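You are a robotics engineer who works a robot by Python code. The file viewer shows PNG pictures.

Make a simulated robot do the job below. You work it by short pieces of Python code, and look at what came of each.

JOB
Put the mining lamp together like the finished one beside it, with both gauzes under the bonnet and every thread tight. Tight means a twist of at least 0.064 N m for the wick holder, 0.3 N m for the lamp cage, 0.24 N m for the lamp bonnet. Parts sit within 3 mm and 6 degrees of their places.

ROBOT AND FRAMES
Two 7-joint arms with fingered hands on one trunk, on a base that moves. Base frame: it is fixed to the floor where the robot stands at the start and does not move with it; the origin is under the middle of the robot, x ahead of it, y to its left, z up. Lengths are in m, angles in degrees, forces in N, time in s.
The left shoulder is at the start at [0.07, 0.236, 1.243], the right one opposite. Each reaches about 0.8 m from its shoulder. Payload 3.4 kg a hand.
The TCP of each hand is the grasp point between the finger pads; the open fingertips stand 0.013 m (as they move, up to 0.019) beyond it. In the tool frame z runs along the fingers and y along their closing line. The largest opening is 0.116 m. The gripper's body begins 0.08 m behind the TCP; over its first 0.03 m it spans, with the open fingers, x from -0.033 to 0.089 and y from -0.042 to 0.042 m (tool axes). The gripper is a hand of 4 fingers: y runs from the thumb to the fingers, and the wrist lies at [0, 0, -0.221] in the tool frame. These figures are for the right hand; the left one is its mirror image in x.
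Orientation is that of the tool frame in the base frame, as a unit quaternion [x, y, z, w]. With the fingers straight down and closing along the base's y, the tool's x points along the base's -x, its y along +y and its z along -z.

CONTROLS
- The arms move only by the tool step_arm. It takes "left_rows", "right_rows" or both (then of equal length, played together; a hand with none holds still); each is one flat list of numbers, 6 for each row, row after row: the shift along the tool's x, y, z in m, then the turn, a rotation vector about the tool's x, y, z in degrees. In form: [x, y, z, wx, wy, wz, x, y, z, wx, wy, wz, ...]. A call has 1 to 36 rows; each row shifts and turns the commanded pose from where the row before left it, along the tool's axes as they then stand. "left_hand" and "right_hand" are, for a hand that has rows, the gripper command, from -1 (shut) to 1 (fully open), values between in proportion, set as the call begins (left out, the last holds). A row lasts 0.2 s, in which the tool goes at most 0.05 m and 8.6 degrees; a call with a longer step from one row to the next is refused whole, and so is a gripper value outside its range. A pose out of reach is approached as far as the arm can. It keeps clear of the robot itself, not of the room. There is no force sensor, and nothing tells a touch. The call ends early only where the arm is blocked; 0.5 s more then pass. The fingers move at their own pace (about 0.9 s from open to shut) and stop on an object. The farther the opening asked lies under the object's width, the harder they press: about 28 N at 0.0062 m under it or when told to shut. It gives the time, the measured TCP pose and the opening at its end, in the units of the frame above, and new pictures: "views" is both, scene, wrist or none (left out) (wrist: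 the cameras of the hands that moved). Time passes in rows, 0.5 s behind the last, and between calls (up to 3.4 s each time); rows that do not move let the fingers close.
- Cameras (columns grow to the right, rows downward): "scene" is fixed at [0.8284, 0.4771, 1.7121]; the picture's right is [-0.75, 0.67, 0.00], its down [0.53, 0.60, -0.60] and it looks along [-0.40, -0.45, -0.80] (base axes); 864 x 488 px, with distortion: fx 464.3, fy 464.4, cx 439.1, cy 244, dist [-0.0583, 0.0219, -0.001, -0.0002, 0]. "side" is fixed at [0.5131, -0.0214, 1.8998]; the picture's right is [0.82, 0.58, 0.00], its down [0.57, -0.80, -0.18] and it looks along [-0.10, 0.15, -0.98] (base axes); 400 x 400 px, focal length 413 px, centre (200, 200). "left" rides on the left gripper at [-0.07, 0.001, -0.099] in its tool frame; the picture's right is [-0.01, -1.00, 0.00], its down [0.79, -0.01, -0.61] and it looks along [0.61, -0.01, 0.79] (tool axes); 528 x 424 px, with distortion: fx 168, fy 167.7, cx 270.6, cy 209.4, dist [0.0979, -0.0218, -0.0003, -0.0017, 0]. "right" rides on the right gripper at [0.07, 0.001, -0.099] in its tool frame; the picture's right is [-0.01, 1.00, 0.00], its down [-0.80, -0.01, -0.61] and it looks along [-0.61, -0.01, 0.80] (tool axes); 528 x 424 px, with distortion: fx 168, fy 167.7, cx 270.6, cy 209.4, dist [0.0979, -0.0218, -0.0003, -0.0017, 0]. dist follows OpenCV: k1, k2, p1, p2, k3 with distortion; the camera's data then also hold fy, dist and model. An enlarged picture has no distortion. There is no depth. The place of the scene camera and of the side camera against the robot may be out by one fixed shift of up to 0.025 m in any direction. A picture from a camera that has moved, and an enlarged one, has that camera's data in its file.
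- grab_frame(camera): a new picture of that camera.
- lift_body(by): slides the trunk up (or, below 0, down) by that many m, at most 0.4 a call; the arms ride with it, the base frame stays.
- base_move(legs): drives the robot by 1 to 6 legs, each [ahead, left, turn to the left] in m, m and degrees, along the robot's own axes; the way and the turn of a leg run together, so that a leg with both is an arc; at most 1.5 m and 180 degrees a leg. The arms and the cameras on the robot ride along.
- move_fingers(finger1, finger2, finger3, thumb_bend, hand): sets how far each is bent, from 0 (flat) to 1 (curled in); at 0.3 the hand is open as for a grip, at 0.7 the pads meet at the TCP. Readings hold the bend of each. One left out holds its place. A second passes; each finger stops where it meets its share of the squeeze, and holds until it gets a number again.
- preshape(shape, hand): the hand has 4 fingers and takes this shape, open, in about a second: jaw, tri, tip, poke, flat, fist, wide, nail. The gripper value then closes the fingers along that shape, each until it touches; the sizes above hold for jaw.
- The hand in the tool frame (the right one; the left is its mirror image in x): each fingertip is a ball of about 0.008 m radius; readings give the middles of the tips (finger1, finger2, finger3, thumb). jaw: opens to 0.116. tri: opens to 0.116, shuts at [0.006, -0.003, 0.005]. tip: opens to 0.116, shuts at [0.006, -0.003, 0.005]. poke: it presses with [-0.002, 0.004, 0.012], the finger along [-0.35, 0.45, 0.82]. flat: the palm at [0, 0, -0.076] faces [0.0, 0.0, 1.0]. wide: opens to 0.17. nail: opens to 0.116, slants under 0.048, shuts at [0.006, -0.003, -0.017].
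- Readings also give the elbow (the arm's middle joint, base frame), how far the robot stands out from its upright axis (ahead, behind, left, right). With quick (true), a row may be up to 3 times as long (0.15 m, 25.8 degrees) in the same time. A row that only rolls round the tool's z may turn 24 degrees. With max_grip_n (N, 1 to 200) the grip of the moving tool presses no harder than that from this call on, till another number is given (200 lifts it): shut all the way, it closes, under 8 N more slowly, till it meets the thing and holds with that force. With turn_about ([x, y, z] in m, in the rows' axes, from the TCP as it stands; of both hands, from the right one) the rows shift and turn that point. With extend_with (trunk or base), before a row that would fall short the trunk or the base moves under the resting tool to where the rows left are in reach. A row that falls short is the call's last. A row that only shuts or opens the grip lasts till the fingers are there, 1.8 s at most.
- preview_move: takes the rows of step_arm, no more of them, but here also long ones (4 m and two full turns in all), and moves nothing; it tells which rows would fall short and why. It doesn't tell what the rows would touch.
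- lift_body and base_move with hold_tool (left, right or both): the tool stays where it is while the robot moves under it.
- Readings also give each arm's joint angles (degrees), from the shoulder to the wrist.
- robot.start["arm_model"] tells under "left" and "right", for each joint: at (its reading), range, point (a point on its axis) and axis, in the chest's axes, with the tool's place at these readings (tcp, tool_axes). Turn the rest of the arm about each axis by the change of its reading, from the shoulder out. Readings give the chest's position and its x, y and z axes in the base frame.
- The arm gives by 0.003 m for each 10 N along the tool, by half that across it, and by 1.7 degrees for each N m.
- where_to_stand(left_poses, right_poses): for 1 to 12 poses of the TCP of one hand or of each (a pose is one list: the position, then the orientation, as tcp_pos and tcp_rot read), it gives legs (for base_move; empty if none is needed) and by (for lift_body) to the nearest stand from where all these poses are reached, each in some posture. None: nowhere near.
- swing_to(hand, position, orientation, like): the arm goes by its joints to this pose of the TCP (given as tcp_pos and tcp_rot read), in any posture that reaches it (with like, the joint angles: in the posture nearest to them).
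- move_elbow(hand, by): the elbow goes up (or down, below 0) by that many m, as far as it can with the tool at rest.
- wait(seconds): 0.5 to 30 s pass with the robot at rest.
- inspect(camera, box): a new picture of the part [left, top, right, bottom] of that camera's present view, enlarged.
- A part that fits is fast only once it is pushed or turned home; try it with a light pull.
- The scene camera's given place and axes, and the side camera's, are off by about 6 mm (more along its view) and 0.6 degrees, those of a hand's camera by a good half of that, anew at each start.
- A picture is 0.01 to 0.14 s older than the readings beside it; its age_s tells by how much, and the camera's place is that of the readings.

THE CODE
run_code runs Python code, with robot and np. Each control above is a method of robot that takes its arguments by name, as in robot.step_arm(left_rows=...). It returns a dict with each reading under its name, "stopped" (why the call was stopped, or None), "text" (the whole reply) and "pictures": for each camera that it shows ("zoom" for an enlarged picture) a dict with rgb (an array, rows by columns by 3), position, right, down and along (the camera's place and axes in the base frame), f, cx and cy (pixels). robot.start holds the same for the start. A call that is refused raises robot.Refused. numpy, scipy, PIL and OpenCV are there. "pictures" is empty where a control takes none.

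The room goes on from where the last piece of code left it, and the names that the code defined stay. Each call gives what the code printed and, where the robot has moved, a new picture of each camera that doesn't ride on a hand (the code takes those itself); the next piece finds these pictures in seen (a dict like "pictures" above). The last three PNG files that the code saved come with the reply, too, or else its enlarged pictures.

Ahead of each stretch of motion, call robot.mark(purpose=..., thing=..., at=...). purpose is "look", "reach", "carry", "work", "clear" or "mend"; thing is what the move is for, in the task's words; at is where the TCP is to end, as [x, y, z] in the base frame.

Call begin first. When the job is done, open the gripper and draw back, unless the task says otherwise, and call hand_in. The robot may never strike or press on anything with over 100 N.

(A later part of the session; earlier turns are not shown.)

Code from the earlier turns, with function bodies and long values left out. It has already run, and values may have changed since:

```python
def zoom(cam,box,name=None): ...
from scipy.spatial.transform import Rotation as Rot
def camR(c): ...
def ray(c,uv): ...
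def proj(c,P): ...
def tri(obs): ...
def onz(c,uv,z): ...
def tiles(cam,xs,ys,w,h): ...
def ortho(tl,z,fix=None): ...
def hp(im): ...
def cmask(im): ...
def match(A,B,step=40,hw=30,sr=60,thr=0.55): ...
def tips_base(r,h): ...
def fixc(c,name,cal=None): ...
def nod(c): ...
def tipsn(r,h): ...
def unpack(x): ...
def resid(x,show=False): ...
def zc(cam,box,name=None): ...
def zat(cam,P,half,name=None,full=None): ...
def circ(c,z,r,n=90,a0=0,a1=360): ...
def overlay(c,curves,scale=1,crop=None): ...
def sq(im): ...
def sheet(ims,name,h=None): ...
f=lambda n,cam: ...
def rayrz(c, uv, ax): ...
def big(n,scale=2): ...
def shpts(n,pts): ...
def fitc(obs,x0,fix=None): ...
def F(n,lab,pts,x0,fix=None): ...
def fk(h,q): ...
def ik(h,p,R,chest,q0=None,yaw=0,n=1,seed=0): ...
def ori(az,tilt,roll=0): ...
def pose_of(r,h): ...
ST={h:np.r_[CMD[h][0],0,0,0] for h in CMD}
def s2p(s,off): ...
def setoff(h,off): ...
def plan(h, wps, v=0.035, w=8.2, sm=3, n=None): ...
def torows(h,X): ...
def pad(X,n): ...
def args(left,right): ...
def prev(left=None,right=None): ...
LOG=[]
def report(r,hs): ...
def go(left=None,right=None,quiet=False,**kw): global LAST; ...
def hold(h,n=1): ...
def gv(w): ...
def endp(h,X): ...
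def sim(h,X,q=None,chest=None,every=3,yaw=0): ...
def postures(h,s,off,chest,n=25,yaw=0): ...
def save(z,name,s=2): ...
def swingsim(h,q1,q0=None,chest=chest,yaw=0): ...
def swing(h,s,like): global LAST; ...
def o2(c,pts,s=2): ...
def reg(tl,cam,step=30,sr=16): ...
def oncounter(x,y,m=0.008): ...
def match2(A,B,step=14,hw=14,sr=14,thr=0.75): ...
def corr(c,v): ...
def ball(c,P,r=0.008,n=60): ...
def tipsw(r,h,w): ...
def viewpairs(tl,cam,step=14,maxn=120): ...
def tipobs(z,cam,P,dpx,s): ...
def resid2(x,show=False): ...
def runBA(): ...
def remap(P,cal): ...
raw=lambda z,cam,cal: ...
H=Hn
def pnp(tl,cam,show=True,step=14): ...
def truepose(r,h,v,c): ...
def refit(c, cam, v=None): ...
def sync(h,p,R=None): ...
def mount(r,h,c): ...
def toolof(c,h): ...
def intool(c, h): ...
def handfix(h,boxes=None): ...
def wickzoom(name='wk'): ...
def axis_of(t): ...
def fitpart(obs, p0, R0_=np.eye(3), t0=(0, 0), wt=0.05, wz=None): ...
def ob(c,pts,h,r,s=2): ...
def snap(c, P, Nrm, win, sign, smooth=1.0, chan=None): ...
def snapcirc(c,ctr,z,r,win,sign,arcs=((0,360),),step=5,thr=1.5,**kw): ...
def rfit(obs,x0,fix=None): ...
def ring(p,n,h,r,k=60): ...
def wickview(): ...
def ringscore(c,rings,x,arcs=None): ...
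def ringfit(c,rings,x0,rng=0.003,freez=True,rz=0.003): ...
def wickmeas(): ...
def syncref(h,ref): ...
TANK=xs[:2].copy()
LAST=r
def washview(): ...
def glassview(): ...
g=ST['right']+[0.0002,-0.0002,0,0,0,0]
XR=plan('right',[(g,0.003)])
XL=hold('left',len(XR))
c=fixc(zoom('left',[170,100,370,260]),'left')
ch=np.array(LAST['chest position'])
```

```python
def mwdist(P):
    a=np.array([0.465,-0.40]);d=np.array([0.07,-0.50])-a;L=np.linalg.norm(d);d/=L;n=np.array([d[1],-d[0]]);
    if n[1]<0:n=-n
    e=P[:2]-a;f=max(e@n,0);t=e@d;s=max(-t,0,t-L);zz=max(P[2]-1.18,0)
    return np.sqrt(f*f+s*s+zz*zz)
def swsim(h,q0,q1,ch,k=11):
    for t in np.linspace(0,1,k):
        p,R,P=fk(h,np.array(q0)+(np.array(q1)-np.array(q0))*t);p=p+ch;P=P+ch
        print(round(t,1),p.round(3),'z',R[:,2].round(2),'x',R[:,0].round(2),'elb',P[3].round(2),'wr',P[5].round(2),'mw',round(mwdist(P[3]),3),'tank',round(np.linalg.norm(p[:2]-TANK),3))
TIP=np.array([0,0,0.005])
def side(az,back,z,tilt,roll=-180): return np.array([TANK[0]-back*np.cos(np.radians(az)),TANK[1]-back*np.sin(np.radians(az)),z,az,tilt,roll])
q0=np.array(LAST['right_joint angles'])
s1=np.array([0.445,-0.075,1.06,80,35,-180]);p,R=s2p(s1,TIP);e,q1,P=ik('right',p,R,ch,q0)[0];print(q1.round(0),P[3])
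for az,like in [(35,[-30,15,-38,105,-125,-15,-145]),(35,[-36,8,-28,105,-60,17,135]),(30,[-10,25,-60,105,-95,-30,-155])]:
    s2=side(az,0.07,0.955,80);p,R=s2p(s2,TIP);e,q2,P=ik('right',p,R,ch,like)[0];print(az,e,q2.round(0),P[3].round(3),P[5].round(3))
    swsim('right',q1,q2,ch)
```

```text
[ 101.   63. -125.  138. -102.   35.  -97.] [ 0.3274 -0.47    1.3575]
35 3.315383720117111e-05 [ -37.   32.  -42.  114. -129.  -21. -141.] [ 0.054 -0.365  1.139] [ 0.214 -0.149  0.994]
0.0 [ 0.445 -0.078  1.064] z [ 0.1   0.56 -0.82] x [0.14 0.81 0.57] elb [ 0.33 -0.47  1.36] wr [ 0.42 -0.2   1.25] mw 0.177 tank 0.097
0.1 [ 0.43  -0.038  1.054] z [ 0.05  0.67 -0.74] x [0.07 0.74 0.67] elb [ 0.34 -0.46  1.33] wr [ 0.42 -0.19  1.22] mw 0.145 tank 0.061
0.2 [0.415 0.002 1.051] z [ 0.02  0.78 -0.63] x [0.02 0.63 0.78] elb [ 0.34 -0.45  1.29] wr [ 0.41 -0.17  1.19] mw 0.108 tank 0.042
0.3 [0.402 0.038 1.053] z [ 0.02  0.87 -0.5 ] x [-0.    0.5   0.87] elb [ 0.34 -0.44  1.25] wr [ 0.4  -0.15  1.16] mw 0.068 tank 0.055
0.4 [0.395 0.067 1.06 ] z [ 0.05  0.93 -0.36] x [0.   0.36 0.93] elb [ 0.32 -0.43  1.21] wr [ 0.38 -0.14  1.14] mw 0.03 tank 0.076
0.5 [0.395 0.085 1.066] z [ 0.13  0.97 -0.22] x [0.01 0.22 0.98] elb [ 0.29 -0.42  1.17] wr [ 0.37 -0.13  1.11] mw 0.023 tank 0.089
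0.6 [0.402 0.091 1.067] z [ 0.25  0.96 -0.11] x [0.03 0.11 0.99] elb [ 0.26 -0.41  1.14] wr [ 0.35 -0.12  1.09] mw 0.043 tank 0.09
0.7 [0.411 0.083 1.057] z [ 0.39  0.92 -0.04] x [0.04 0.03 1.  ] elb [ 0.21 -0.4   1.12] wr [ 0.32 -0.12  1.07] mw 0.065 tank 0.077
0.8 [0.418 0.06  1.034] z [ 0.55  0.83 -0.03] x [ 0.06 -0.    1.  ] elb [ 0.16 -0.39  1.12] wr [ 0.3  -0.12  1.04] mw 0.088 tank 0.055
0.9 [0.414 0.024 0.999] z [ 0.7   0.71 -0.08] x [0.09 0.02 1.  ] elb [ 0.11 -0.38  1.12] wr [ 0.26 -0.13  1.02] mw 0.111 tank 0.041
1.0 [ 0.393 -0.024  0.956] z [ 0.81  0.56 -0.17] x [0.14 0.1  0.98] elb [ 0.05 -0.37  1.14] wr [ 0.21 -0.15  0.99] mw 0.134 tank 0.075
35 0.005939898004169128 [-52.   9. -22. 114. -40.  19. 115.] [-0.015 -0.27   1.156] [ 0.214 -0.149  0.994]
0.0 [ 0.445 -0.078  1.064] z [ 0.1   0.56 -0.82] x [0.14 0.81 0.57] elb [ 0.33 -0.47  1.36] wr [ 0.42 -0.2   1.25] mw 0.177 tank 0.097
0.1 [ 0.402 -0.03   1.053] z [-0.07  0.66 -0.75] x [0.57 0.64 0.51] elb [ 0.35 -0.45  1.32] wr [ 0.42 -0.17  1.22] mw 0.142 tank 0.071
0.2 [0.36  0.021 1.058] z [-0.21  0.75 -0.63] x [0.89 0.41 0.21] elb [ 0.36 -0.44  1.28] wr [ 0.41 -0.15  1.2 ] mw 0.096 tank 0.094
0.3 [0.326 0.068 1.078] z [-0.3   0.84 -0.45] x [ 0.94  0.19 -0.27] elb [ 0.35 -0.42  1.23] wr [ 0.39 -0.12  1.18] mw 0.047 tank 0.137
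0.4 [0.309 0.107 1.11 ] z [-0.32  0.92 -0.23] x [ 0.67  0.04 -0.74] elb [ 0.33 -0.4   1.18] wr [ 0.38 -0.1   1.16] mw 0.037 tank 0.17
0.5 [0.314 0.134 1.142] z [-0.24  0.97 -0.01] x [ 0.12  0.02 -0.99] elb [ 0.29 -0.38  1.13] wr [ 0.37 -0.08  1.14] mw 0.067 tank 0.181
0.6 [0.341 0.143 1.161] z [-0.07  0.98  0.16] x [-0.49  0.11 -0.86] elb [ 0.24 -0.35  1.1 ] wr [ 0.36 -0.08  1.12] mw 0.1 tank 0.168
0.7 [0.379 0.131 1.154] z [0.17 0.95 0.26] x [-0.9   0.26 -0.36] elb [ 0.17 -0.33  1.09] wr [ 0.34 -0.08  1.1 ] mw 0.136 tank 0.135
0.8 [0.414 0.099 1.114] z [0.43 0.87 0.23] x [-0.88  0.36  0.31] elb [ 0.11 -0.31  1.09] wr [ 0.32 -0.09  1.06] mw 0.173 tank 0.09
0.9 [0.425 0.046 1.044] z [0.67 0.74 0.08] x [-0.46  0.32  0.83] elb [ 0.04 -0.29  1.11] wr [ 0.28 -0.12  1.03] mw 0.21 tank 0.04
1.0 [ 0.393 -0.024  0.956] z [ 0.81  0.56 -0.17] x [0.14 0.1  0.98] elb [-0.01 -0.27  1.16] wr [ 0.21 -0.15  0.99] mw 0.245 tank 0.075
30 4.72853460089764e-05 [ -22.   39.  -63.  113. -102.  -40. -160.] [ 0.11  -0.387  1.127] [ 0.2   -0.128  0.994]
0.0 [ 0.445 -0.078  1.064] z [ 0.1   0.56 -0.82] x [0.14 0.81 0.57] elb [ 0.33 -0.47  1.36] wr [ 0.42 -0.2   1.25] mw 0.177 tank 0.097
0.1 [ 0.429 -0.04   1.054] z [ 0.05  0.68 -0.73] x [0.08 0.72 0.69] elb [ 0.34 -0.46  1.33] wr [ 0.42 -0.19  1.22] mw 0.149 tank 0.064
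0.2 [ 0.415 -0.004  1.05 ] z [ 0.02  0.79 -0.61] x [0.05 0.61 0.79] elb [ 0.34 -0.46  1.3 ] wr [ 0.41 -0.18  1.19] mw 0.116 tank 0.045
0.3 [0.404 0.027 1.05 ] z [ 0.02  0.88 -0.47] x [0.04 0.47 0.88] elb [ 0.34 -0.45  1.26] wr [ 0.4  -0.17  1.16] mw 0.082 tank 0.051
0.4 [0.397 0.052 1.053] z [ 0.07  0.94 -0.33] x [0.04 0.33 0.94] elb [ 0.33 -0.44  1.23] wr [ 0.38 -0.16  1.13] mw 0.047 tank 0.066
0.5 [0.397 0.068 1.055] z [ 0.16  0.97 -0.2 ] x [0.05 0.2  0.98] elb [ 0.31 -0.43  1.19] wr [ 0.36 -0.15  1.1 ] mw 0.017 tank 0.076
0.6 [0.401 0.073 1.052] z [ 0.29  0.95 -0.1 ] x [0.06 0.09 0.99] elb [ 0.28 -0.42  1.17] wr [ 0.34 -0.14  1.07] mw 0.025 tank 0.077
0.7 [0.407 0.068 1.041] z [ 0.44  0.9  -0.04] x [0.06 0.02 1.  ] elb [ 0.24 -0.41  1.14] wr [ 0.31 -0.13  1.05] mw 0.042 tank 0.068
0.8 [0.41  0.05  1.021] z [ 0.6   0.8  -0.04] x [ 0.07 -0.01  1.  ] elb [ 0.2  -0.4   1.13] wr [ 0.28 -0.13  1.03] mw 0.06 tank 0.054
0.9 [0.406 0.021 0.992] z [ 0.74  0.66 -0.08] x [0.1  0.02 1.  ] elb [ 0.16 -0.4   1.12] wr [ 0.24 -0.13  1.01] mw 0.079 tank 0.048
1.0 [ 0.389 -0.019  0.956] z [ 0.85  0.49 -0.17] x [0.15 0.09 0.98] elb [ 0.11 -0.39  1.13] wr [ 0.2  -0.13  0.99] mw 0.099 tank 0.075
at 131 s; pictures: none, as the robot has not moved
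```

```python
for dz in (0,0.08):
    c2=ch+[0,0,dz];print('=== trunk',dz)
    print('left high');postures('left',[*TANK,1.222,-25,0,180],TIP,c2,n=14)
    for az in (50,60):
        print('right az',az)
        p,R=s2p(side(az,0.005,0.9388,79),TIP)
        o=[(q,P) for e,q,P in ik('right',p,R,c2,n=30) if e<1]
        for q,P in sorted(o,key=lambda a:a[1][3][0]):
            if q[0]<140 and P[3][0]>0.15: print('  ',q.round(0),P[3].round(3),'mw',round(mwdist(P[3]),3))
```

```text
=== trunk 0
left high
   [  87.   20.  -69.  114.   96. -109.  -21.] [0.448 0.305 1.345] margin 6
   [ 95.  23. -76. 114. -79. 103. 158.] [0.443 0.315 1.377] margin 12
   [ 128.   22. -106.  114.  -57.   77.  148.] [0.394 0.312 1.503] margin 24
right az 50
   [  -9.   38.  -56.  106. -124.  -13. -130.] [ 0.162 -0.387  1.116] mw 0.087
   [  -5.   40.  -61.  106. -116.  -16. -137.] [ 0.175 -0.393  1.119] mw 0.078
   [  -2.   41.  -65.  106. -110.  -18. -140.] [ 0.187 -0.398  1.122] mw 0.07
   [   3.   43.  -71.  106. -104.  -22. -143.] [ 0.203 -0.402  1.127] mw 0.062
   [  36.   43. -110.  106.  -83.  -43. -146.] [ 0.303 -0.402  1.162] mw 0.038
   [  43.   40. -119.  106.  101.   49.   36.] [ 0.328 -0.393  1.172] mw 0.041
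   [  54.   34. -132.  106.  107.   58.   38.] [ 0.363 -0.372  1.189] mw 0.053
right az 60
   [-10.  37. -48. 104. -27.  13. 131.] [ 0.161 -0.385  1.115] mw 0.089
   [  -1.   42.  -61.  104. -164.  -12.  -86.] [ 0.194 -0.403  1.127] mw 0.064
   [  -1.   42.  -61.  104. -164.  -12.  -86.] [ 0.194 -0.403  1.127] mw 0.064
   [  17.   47.  -82.  104. -120.  -20. -120.] [ 0.246 -0.416  1.147] mw 0.038
   [  18.   47.  -83.  104. -119.  -21. -121.] [ 0.249 -0.417  1.149] mw 0.037
   [  34.   46. -103.  104.   78.   30.   51.] [ 0.295 -0.415  1.169] mw 0.027
   [  36.   46. -105.  104. -101.  -32. -130.] [ 0.3   -0.414  1.171] mw 0.027
   [  59.   36. -135.  104.   96.   50.   49.] [ 0.373 -0.38   1.208] mw 0.051
=== trunk 0.08
left high
   [  65.   18.  -65.  118.   76. -115.  -24.] [0.431 0.297 1.326] margin 0
   [  67.   19.  -66.  118. -103.  114.  156.] [0.432 0.299 1.331] margin 1
   [ 149.    0. -136.  118.  -31.   44.  129.] [0.339 0.216 1.65 ] margin 11
right az 50
   [  -9.   27.  -54.   84. -164.  -22.  -95.] [ 0.159 -0.341  1.172] mw 0.132
   [  -9.   27.  -54.   84. -164.  -22.  -95.] [ 0.159 -0.341  1.172] mw 0.132
   [  -3.   31.  -63.   84. -145.  -25. -108.] [ 0.182 -0.354  1.177] mw 0.114
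   [   5.   33.  -75.   84. -127.  -30. -119.] [ 0.212 -0.363  1.183] mw 0.098
   [   5.   33.  -75.   84. -127.  -30. -119.] [ 0.212 -0.363  1.183] mw 0.098
   [   5.   33.  -75.   84. -127.  -30. -119.] [ 0.212 -0.364  1.183] mw 0.097
   [  12.   34.  -84.   84. -117.  -34. -124.] [ 0.234 -0.367  1.189] mw 0.089
   [  13.   34.  -87.   84. -115.  -35. -125.] [ 0.24  -0.367  1.191] mw 0.087
   [  24.   34. -102.   84. -102.  -43. -129.] [ 0.276 -0.365  1.201] mw 0.083
   [  25.   34. -103.   84.   79.   43.   51.] [ 0.279 -0.365  1.202] mw 0.083
   [  44.   25. -132.   84.  100.   60.   51.] [ 0.348 -0.332  1.228] mw 0.106
right az 60
   [-11.  24. -43.  82. -32.  28. 126.] [ 0.154 -0.331  1.169] mw 0.143
   [-11.  25. -43.  82. -31.  28. 126.] [ 0.156 -0.333  1.169] mw 0.141
   [-10.  25. -44.  82. -30.  27. 125.] [ 0.157 -0.333  1.169] mw 0.14
   [   4.   34.  -67.   82. -164.  -26.  -86.] [ 0.211 -0.366  1.185] mw 0.095
   [   4.   34.  -67.   82. -164.  -26.  -86.] [ 0.211 -0.366  1.185] mw 0.095
   [  13.   36.  -81.   82. -143.  -29. -100.] [ 0.241 -0.373  1.194] mw 0.082
   [  24.   36.  -97.   82. -124.  -35. -111.] [ 0.277 -0.374  1.207] mw 0.076
   [  30.   35. -105.   82. -115.  -38. -114.] [ 0.296 -0.371  1.214] mw 0.078
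   [  32.   34. -109.   82.   68.   40.   65.] [ 0.303 -0.369  1.217] mw 0.079
   [  48.   26. -133.   82.   88.   54.   61.] [ 0.357 -0.34   1.24 ] mw 0.104
at 131 s; pictures: none, as the robot has not moved
```

```python
c=fixc(robot.grab_frame(camera='scene')['pictures']['scene'],'scene')
seg=lambda a,b:np.linspace(np.array(a,float),np.array(b,float),60)
save(overlay(c,[seg([0.465,-0.40,1.18],[0.07,-0.50,1.18]),seg([0.465,-0.40,0.92],[0.07,-0.50,0.92]),seg([0.465,-0.40,0.92],[0.465,-0.40,1.18]),seg([0.373/0.955+0.3*0.31,-0.3,H],[0.373/0.955-0.4*0.31,0.4,H])],2),'a',1)
c=fixc(robot.grab_frame(camera='side')['pictures']['side'],'side')
save(overlay(c,[seg([0.465,-0.40,1.18],[0.07,-0.50,1.18]),seg([0.465,-0.40,0.92],[0.07,-0.50,0.92]),seg([0.373/0.955+0.3*0.31,-0.3,H],[0.373/0.955-0.4*0.31,0.4,H])],2.5),'b',1)
```

```text
at 131 s; pictures: a.png, b.png
```

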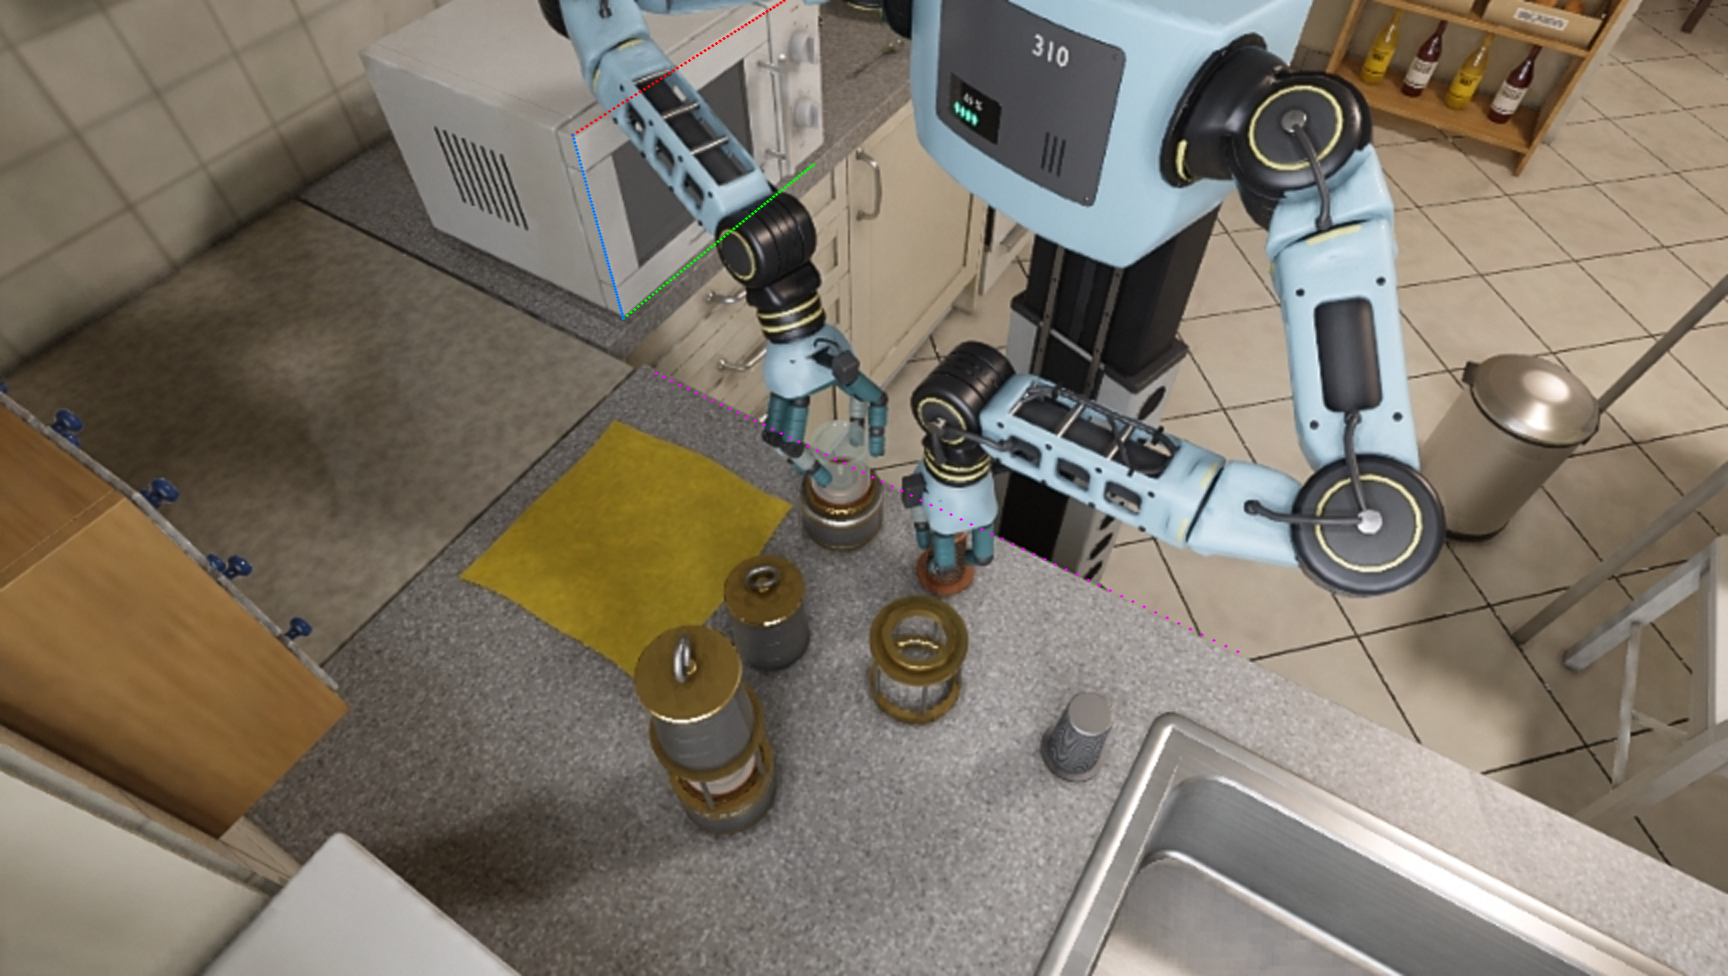

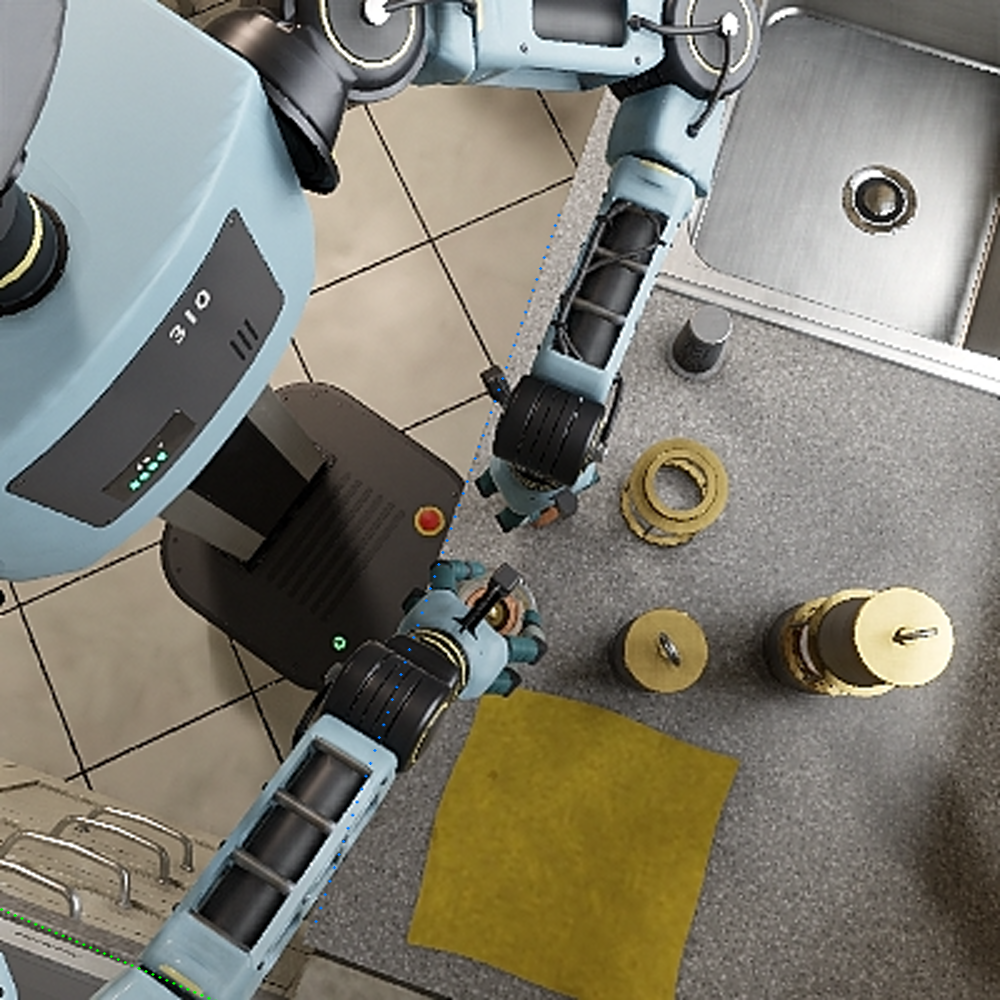

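```python
robot.mark(purpose='clear',thing='glass',at=[0.455,0.017,1.10])
g=ST['right']+[0,0,0.001,0,0,0]
XR=plan('right',[g],n=4)
XL=plan('left',[(ST['left']+[0,0,0.02,0,0,0],0.01)])
r=go(left=XL,right=XR,right_hand=gv(0.076))
ch0=np.array(r['chest position'])
assert r['right_gripper_width']>0.07
r=robot.lift_body(by=0.08);LAST=r
ch=np.array(r['chest position']);d=ch-ch0;print('chest',ch,d,r['stopped'])
for h in ('left','right'):
    syncref(h,ST[h][:3]+d)
report(r,['left','right'])
z=zat('scene',(*TANK,1.0),0.055);save(overlay(z,[circ(TANK,0.98,0.030),circ(TANK,1.038,0.030)],1.5),'c',1)
cL=fixc(zoom('left',[170,100,370,260]),'left');save(cL,'b',2)
```

```text
left tcp [0.4207 0.1427 0.9786] err mm [ 1.5 -0.  -1.4] rot err [-0.06  0.25 -0.18] w 0.0154
   q [52.6, 51.9, -83.7, 131.3, 57.6, -87.5, -36.4] elbow [0.3345, 0.4328, 1.2299] tips [[-0.0192, 0.0185, 0.0036], [0.0186, 0.0164, 0.0046], [0.0193, -0.0116, 0.0043], [-0.0194, -0.0134, 0.0047]]
right tcp [0.4536 0.0174 1.0198] err mm [-0.7 -1.  -0. ] rot err [-0.11  0.04 -0.33] w 0.0767
   q [95.1, 31.5, -119.7, 122.9, -107.6, 38.3, -78.1] elbow [0.4249, -0.3578, 1.3531] tips [[0.0188, 0.0464, 0.0051], [-0.0184, 0.0459, 0.0043], [-0.0184, -0.0458, 0.0051], [0.0185, -0.0462, 0.0047]]
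t 132.1 stopped None chest [0.1156, 0.0015, 1.3441]
chest [0.1159 0.0017 1.4244] [0.0003 0.0002 0.0803] None
left tcp [0.421  0.1419 1.0584] err mm [ 1.5 -1.  -1.9] rot err [-0.06  0.25 -0.18] w 0.0154
   q [52.0, 51.9, -83.2, 131.1, 57.3, -87.6, -36.6] elbow [0.3326, 0.4343, 1.3083] tips [[-0.0192, 0.0164, 0.0034], [0.0186, 0.0164, 0.0046], [0.0193, -0.0116, 0.0043], [-0.0194, -0.0134, 0.0047]]
right tcp [0.4549 0.017  1.0993] err mm [ 0.3 -1.6 -0.8] rot err [-0.11  0.04 -0.33] w 0.0768
   q [95.7, 30.9, -120.5, 122.7, -107.6, 37.6, -77.7] elbow [0.4297, -0.3543, 1.4351] tips [[0.0188, 0.0464, 0.0051], [-0.0184, 0.0459, 0.0043], [-0.0184, -0.0458, 0.0051], [0.0185, -0.0462, 0.0047]]
t 133.8 stopped None chest [0.1159, 0.0017, 1.4244]
at 134 s; pictures: scene, side, c.png, b.png
```

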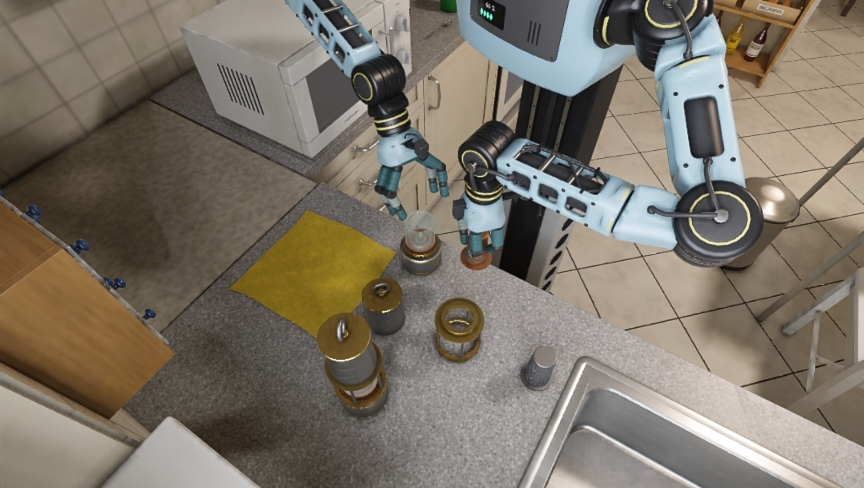

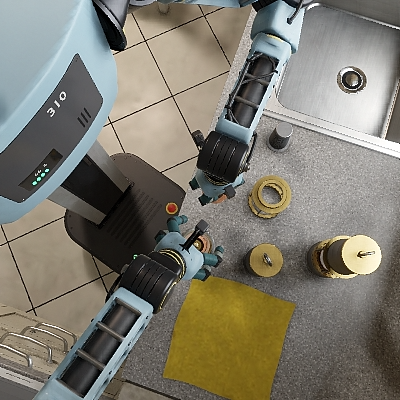

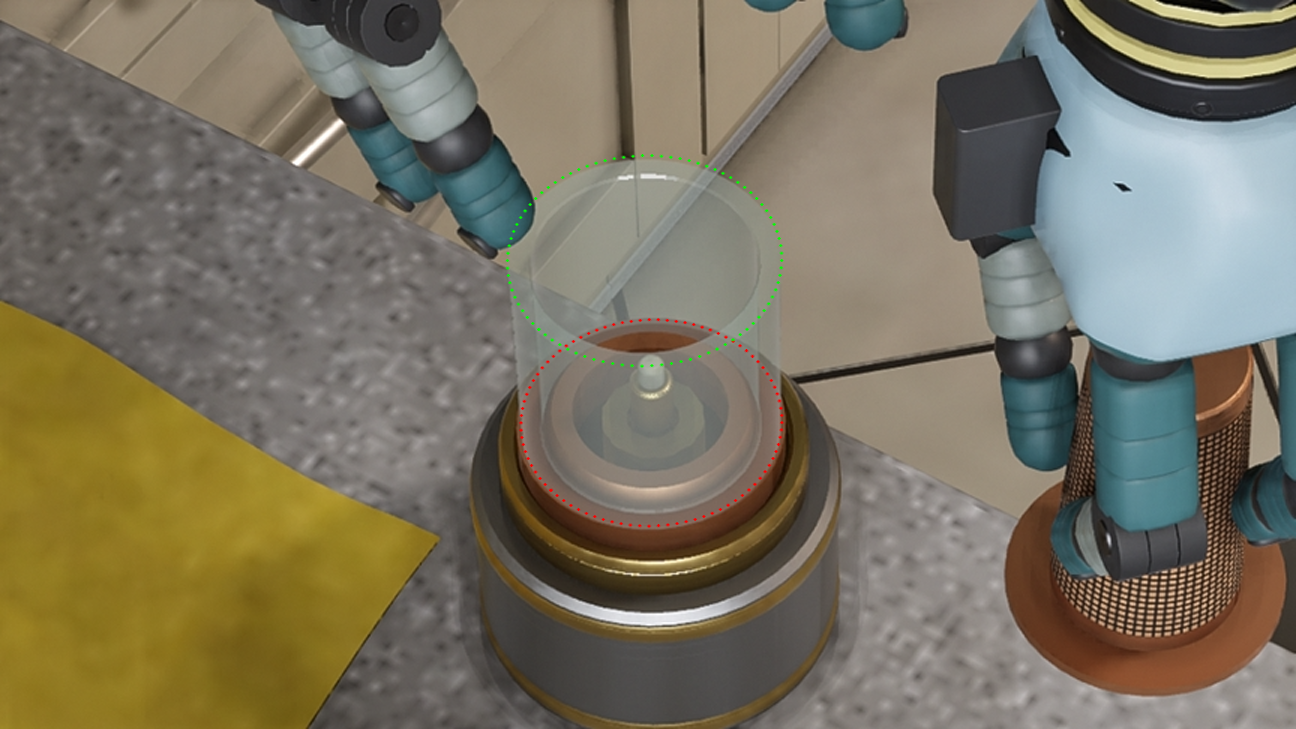

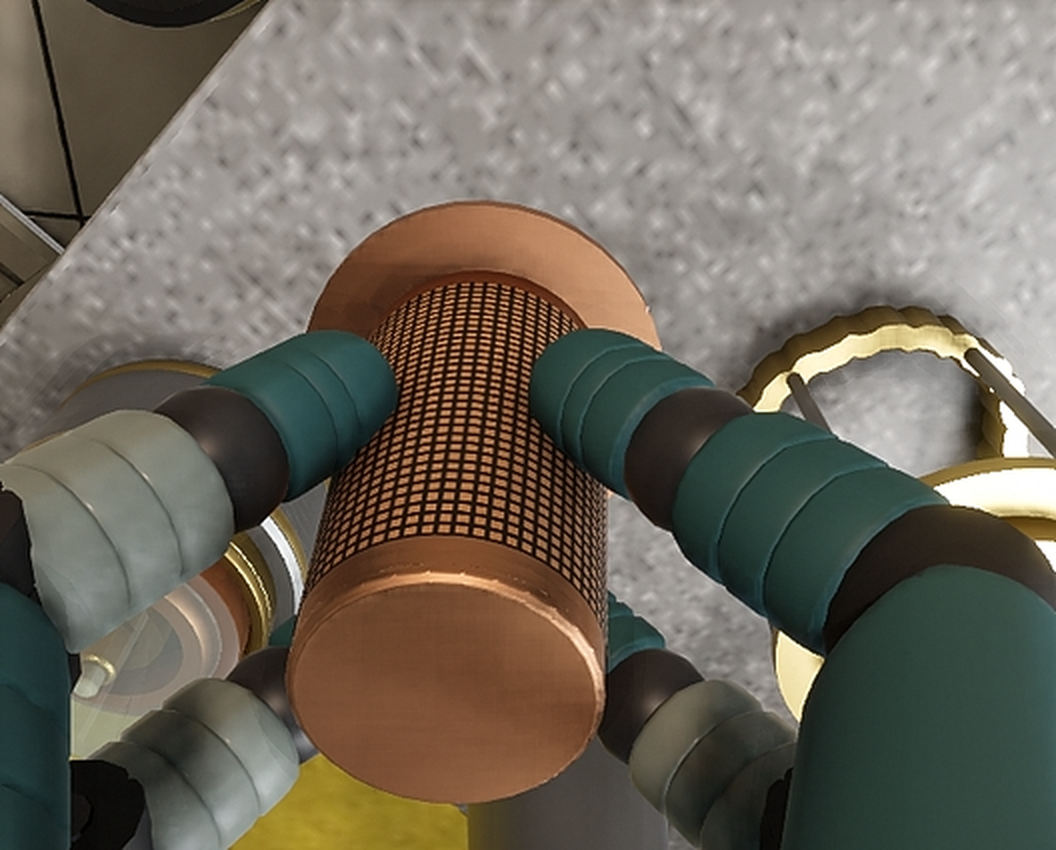

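```python
zS=zat('scene',(0.421,0.142,1.045),0.05);save(zS,'a',1.5)
cR=fixc(robot.grab_frame(camera='right')['pictures']['right'],'right');save(cR,'c',2)
p_,R_=toolof(cL,'left');print(p_)
```

```text
[0.4216 0.1425 1.0597]
at 134 s; pictures: a.png, c.png
```

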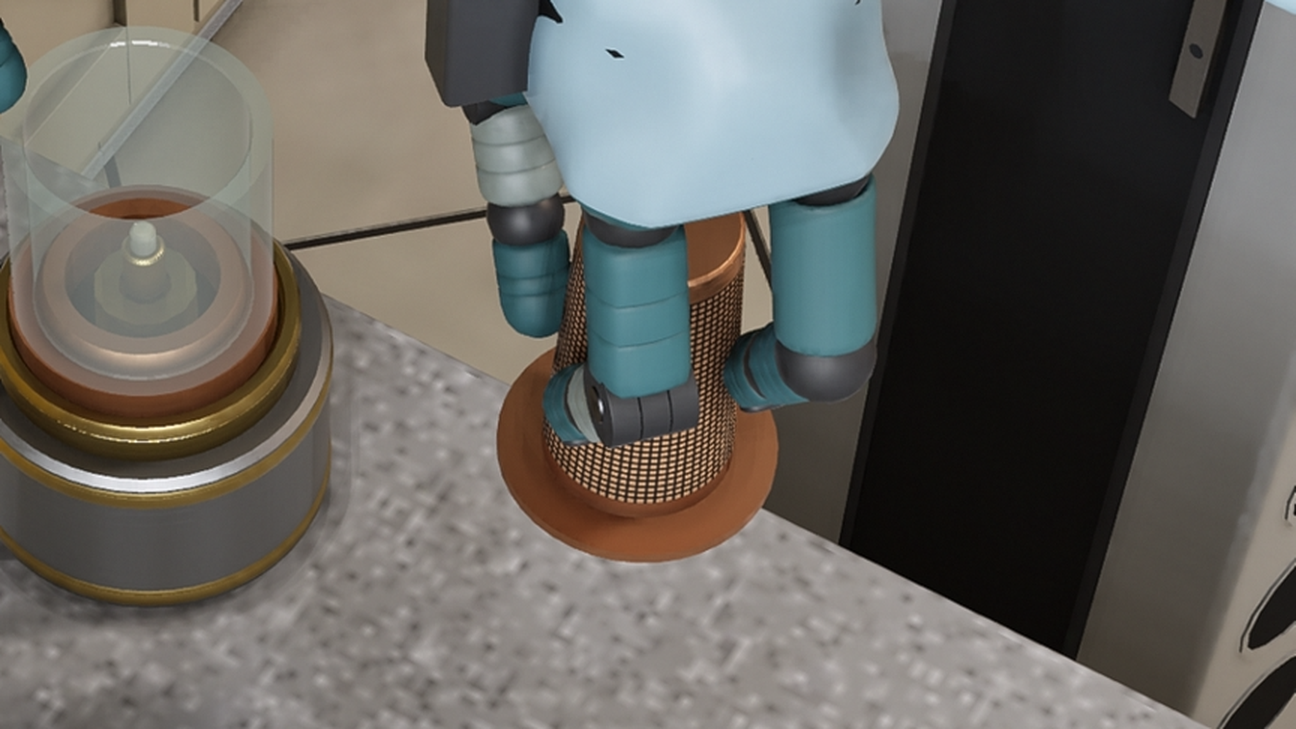

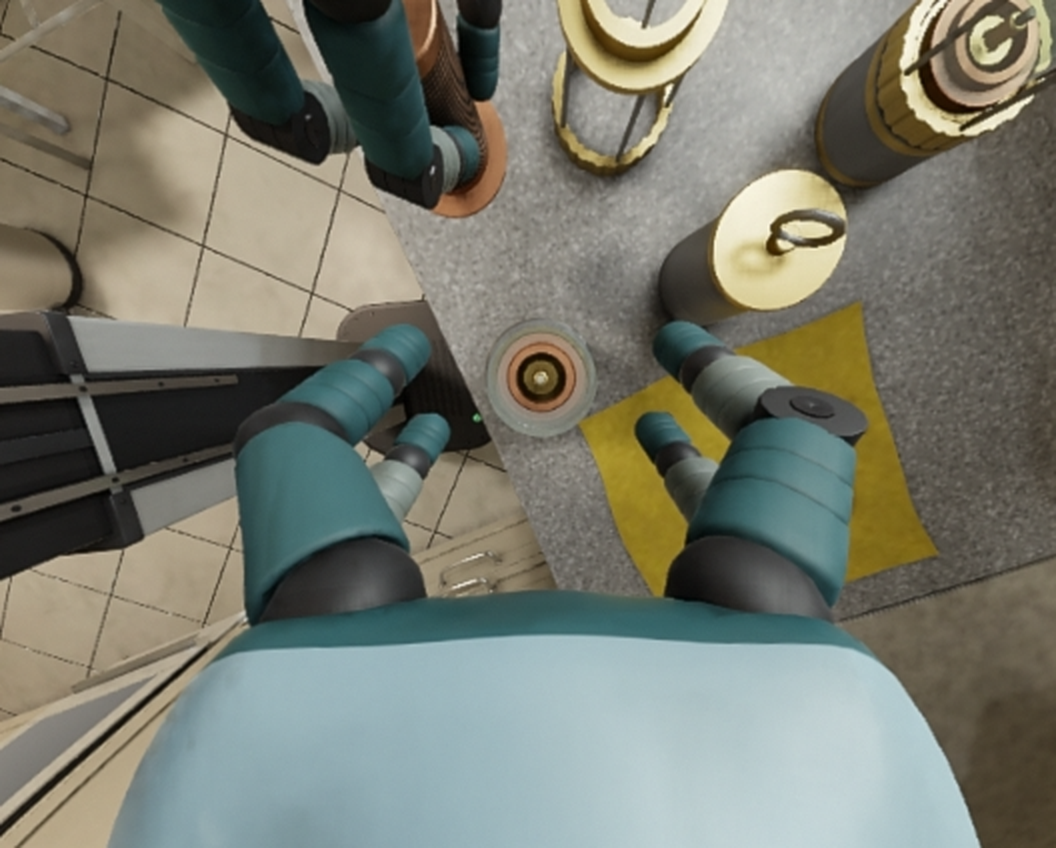

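```python
v,pt,Rt=handfix('left',[[220,20,310,92],[300,20,390,92],[300,90,390,162]])
cL2=corr(cL,v)
obs=ob(cL2,[(480,203),(400,223),(335,280),(570,228),(632,285),(655,330)],0.003,0.030)+ob(cL2,[(290,690),(604,700),(440,803),(330,765),(560,770)],0.0752,0.0163)
obs+=ob(zS,[(497,440),(778,452)],0.002,0.030,1.5)+ob(zS,[(640,562),(560,540),(720,540)],0.0,0.030,1.5)+ob(zS,[(525,372)],0.003,0.030,1.5)
b,n,e=fitpart(obs,np.array([0.421,0.142,1.013]),wt=0.0);print(b,np.degrees(n[:2]),e)
IGp=Rt.T@(b-pt);IGn=Rt.T@n;print(IGp,IGn)
save(overlay(cL2,[ring(b,n,0.003,0.030),ring(b,n,0.0752,0.0163),ring(b,n,0.003,0.0197)],2),'b',1)
save(overlay(zS,[ring(b,n,0.003,0.030),ring(b,n,0,0.030),ring(b,n,0.0752,0.0163)],1.5),'a',1)
setoff('right',TIP);print(ST['right'])
XR=plan('right',[[0.42,-0.045,1.085,70,45,-180],side(50,0.085,1.0,72),side(50,0.07,0.955,79),(side(50,0.045,0.947,79),0.015)],v=0.03,w=7)
sim('right',XR,every=1);prev(None,XR);
```

```text
pnp 425 dp mm [-1.38 -0.68 -0.94] dr deg [ 0.01 -0.13 -0.08] med res 0.04
left true ref [0.4204 0.1418 1.0539] cmd [  0.4195   0.1429   1.0553 -25.       0.     180.    ] rot [ 0.13  0.08 -0.34]
[0.4191 0.1414 1.0131] [-0.1336 -1.0664] 0.599691202345347
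[-0.0009  0.0011  0.0458] [ 0.0036  0.0163 -0.9999]
[   0.4548    0.0208    1.0957   85.       27.2    -180.    ]
0 0.0 [  95.   34. -121.  124. -111.   36.  -76.] elb [ 0.425 -0.366  1.43 ] wr [ 0.439 -0.094  1.293]
1 0.0 [  92.   40. -121.  128. -120.   35.  -71.] elb [ 0.409 -0.391  1.417] wr [ 0.425 -0.117  1.284]
2 0.0 [  86.   50. -121.  134. -133.   32.  -66.] elb [ 0.377 -0.427  1.395] wr [ 0.402 -0.151  1.269]
3 0.0 [  77.   58. -119.  137. -147.   29.  -61.] elb [ 0.341 -0.455  1.374] wr [ 0.379 -0.179  1.251]
4 0.0 [  64.   64. -114.  137. -163.   25.  -53.] elb [ 0.306 -0.471  1.353] wr [ 0.356 -0.198  1.226]
5 0.0 [  18.   67.  -74.  135. -164.   22.  -68.] elb [ 0.232 -0.476  1.3  ] wr [ 0.334 -0.208  1.195]
6 0.0 [ -11.   60.  -50.  130. -164.   16.  -81.] elb [ 0.171 -0.461  1.268] wr [ 0.313 -0.213  1.16 ]
7 0.0 [ -24.   53.  -42.  125. -164.    7.  -89.] elb [ 0.13  -0.441  1.25 ] wr [ 0.292 -0.215  1.125]
8 0.0 [ -28.   47.  -40.  117. -164.   -3.  -94.] elb [ 0.109 -0.422  1.236] wr [ 0.275 -0.213  1.087]
9 0.0 [ -26.   42.  -43.  108. -164.  -13.  -96.] elb [ 0.109 -0.405  1.221] wr [ 0.266 -0.21   1.048]
10 0.0 [ -22.   39.  -47.   99. -164.  -21.  -96.] elb [ 0.118 -0.39   1.207] wr [ 0.267 -0.204  1.016]
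11 0.0 [ -18.   36.  -50.   93. -164.  -24.  -96.] elb [ 0.13  -0.378  1.195] wr [ 0.274 -0.196  0.997]
12 0.0 [ -16.   34.  -51.   91. -164.  -24.  -96.] elb [ 0.136 -0.371  1.19 ] wr [ 0.279 -0.19   0.992]
13 0.0 [ -15.   34.  -51.   90. -164.  -24.  -96.] elb [ 0.139 -0.368  1.188] wr [ 0.282 -0.186  0.99 ]
14 rows: every row is in reach
right fingertips at the last pose, as now bent (base frame): [[0.462, -0.044, 0.965], [0.458, -0.05, 0.928], [0.387, 0.009, 0.928], [0.392, 0.015, 0.965]]
at 134 s; pictures: scene, side, b.png, a.png
```

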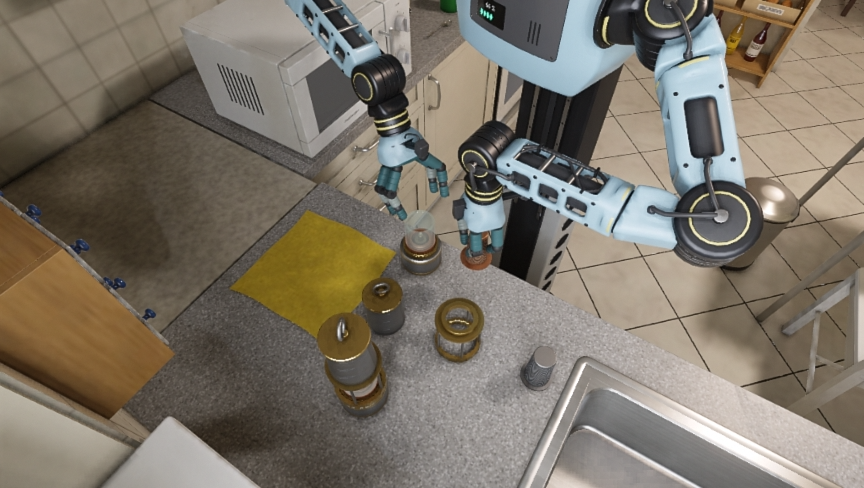

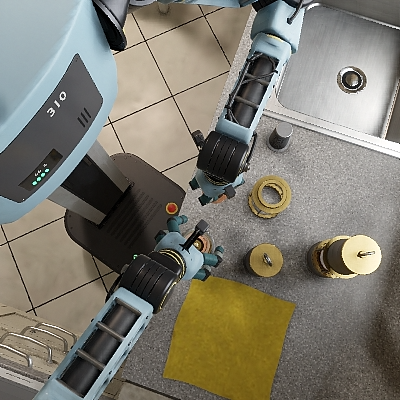

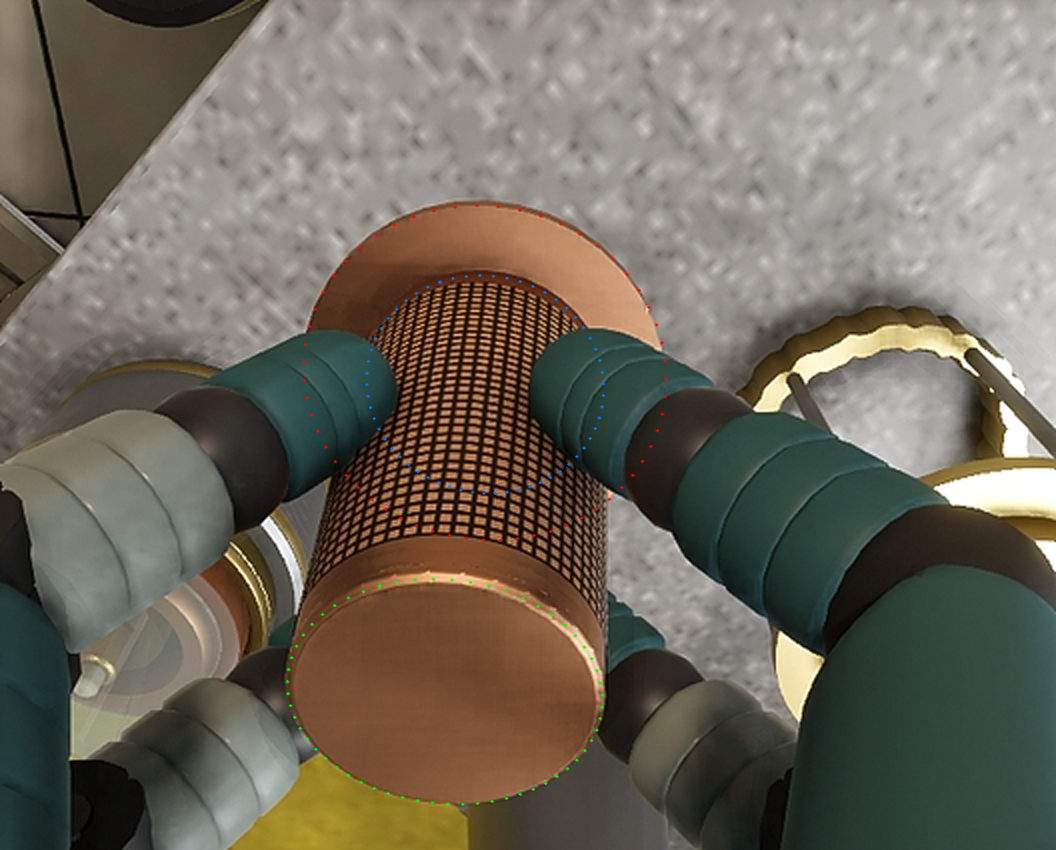

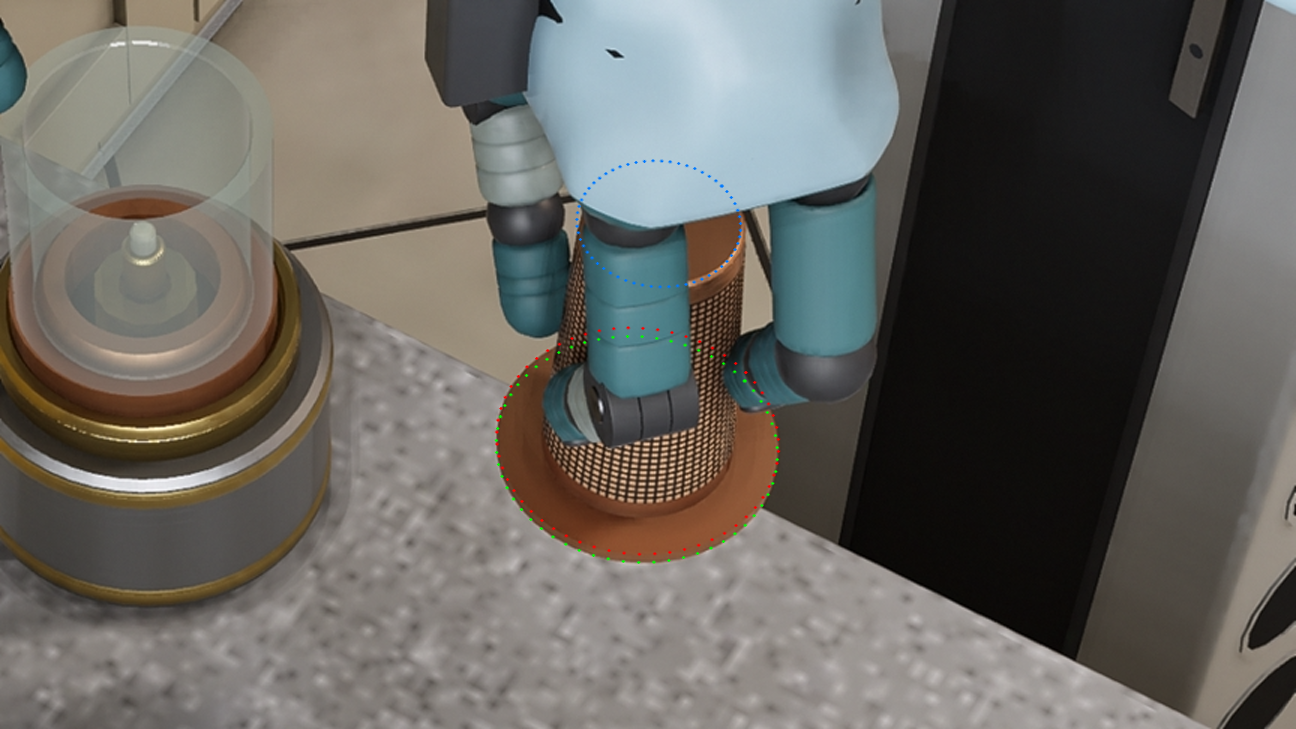

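```python
def circle_min(h,s,off=TIP):
    p,R=s2p(s,off);w=p-0.221*R[:,2];sh=ch+np.array([0.0672,-0.2368,0]);a,b=0.275,0.305
    d=w-sh;L=np.linalg.norm(d);u=d/L;x=(a*a-b*b+L*L)/(2*L);r=np.sqrt(max(a*a-x*x,0))
    e1=np.cross(u,[0,0,1]);e1/=np.linalg.norm(e1);e2=np.cross(u,e1)
    return min(mwdist(sh+u*x+r*(np.cos(t)*e1+np.sin(t)*e2)) for t in np.linspace(0,2*np.pi,72))
q0=np.array(LAST['right_joint angles'])
for name,W in {
 'A':[[0.46,-0.055,1.075,90,42,-180],[0.45,-0.085,1.0,85,62,-180],side(60,0.09,0.965,78),(side(50,0.05,0.948,79),0.02)],
 'B':[[0.45,-0.06,1.07,85,30,-180],[0.43,-0.085,1.0,75,45,-180],side(55,0.09,0.965,72),(side(50,0.05,0.948,79),0.02)]}.items():
    XR=plan('right',W,v=0.03,w=7);q=q0;print(name)
    for i,s in enumerate(XR):
        p,R=s2p(s,TIP);e,q,P=ik('right',p,R,ch,q)[0];print(i,s.round(3)[:5],round(e,1),q.round(0),P[3].round(2),'mw',round(mwdist(P[3]),3),'worst',round(circle_min('right',s),3))
```

```text
A
0 [ 0.455  0.012  1.093 85.582 28.924] 0.0 [  95.   34. -122.  123. -107.   35.  -81.] [ 0.42 -0.37  1.43] mw 0.255 worst 0.082
1 [ 0.457 -0.006  1.088 86.747 32.371] 0.0 [  95.   39. -124.  124. -106.   30.  -89.] [ 0.41 -0.39  1.43] mw 0.249 worst 0.071
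2 [ 0.458 -0.031  1.08  88.341 37.596] 0.0 [  93.   47. -127.  124.  -98.   23. -107.] [ 0.39 -0.42  1.42] mw 0.238 worst 0.063
3 [ 0.458 -0.051  1.067 88.825 43.208] 0.0 [  85.   55. -124.  121.  -84.   21. -130.] [ 0.36 -0.45  1.39] mw 0.214 worst 0.061
4 [ 0.456 -0.066  1.048 88.199 49.206] 0.0 [  73.   60. -117.  117.  -65.   19. -158.] [ 0.33 -0.46  1.37] mw 0.186 worst 0.061
5 [ 0.453 -0.075  1.024 86.616 55.537] 0.0 [  34.   63.  -80.  111.  -64.   28. -172.] [ 0.27 -0.47  1.3 ] mw 0.123 worst 0.062
6 [ 0.448 -0.08   1.006 83.755 60.95 ] 5.8 [ -13.   38.  -21.  107.  -90.   56. -172.] [ 0.16 -0.39  1.2 ] mw 0.083 worst 0.063
7 [ 0.441 -0.079  0.993 79.591 65.425] 23.8 [ -18.   36.  -20.  107.  -90.   52. -172.] [ 0.14 -0.39  1.2 ] mw 0.094 worst 0.065
8 [ 0.432 -0.074  0.985 74.121 68.963] 34.9 [ -22.   35.  -20.  109.  -90.   44. -172.] [ 0.12 -0.38  1.2 ] mw 0.102 worst 0.067
9 [ 0.423 -0.068  0.977 68.624 72.481] 47.8 [ -26.   35.  -22.  111.  -90.   36. -172.] [ 0.11 -0.38  1.21] mw 0.108 worst 0.068
10 [ 0.416 -0.061  0.969 63.326 75.552] 59.5 [ -28.   35.  -26.  112.  -90.   26. -172.] [ 0.1  -0.38  1.21] mw 0.11 worst 0.065
11 [ 0.414 -0.05   0.962 58.489 77.588] 65.7 [ -27.   36.  -32.  112.  -90.   15. -172.] [ 0.1  -0.38  1.21] mw 0.108 worst 0.062
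12 [ 0.417 -0.036  0.955 54.113 78.589] 66.1 [ -24.   36.  -40.  110.  -90.    5. -172.] [ 0.11 -0.38  1.2 ] mw 0.107 worst 0.06
13 [ 0.42  -0.025  0.95  51.371 78.863] 0.0 [   4.   43.  -78.   92. -127.  -33. -119.] [ 0.2  -0.4   1.21] mw 0.067 worst 0.062
14 [ 0.422 -0.02   0.948 50.    79.   ] 0.0 [   3.   42.  -77.   91. -126.  -33. -121.] [ 0.2 -0.4  1.2] mw 0.072 worst 0.064
B
0 [ 0.454  0.012  1.093 85.    27.515] 0.0 [  96.   33. -122.  123. -108.   37.  -79.] [ 0.43 -0.36  1.43] mw 0.257 worst 0.084
1 [ 0.453 -0.006  1.087 85.    28.144] 0.0 [  96.   37. -124.  125. -109.   35.  -82.] [ 0.42 -0.38  1.43] mw 0.254 worst 0.075
2 [ 0.452 -0.033  1.078 84.957 29.143] 0.0 [  96.   43. -127.  126. -109.   32.  -87.] [ 0.4  -0.4   1.43] mw 0.25 worst 0.066
3 [ 0.448 -0.055  1.064 83.689 31.662] 0.0 [  94.   48. -130.  127. -113.   28.  -89.] [ 0.38 -0.42  1.42] mw 0.239 worst 0.061
4 [ 0.442 -0.07   1.043 81.199 35.702] 0.0 [  88.   54. -131.  127. -120.   22.  -89.] [ 0.36 -0.44  1.4 ] mw 0.221 worst 0.061
5 [ 0.435 -0.077  1.02  77.494 41.196] 0.0 [  76.   59. -127.  124. -132.   16.  -85.] [ 0.33 -0.46  1.37] mw 0.19 worst 0.064
6 [ 0.429 -0.08   1.002 73.683 46.651] 0.0 [  60.   63. -115.  121. -143.   10.  -81.] [ 0.3  -0.47  1.34] mw 0.16 worst 0.07
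7 [ 0.423 -0.077  0.991 69.766 52.066] 0.0 [  37.   65.  -97.  119. -154.    6.  -78.] [ 0.27 -0.47  1.31] mw 0.13 worst 0.073
8 [ 0.417 -0.071  0.984 65.775 57.454] 0.0 [  14.   63.  -76.  116. -160.    2.  -80.] [ 0.23 -0.47  1.28] mw 0.102 worst 0.075
9 [ 0.412 -0.065  0.977 61.784 62.842] 0.0 [  -3.   58.  -62.  112. -161.   -4.  -85.] [ 0.19 -0.45  1.26] mw 0.08 worst 0.074
10 [ 0.408 -0.058  0.97  57.975 67.995] 0.0 [ -12.   52.  -55.  108. -161.  -10.  -90.] [ 0.16 -0.44  1.24] mw 0.071 worst 0.071
11 [ 0.408 -0.048  0.963 54.771 72.366] 0.0 [ -16.   46.  -52.  103. -161.  -16.  -94.] [ 0.14 -0.42  1.22] mw 0.075 worst 0.064
12 [ 0.413 -0.035  0.955 52.174 75.957] 0.0 [ -16.   41.  -52.   97. -161.  -21.  -96.] [ 0.14 -0.4   1.21] mw 0.088 worst 0.06
13 [ 0.419 -0.025  0.95  50.725 77.986] 0.0 [ -16.   37.  -52.   93. -162.  -23.  -97.] [ 0.14 -0.38  1.2 ] mw 0.1 worst 0.062
14 [ 0.422 -0.02   0.948 50.    79.   ] 0.0 [ -15.   35.  -52.   91. -162.  -25.  -97.] [ 0.14 -0.37  1.19] mw 0.107 worst 0.064
at 134 s; pictures: none, as the robot has not moved
```

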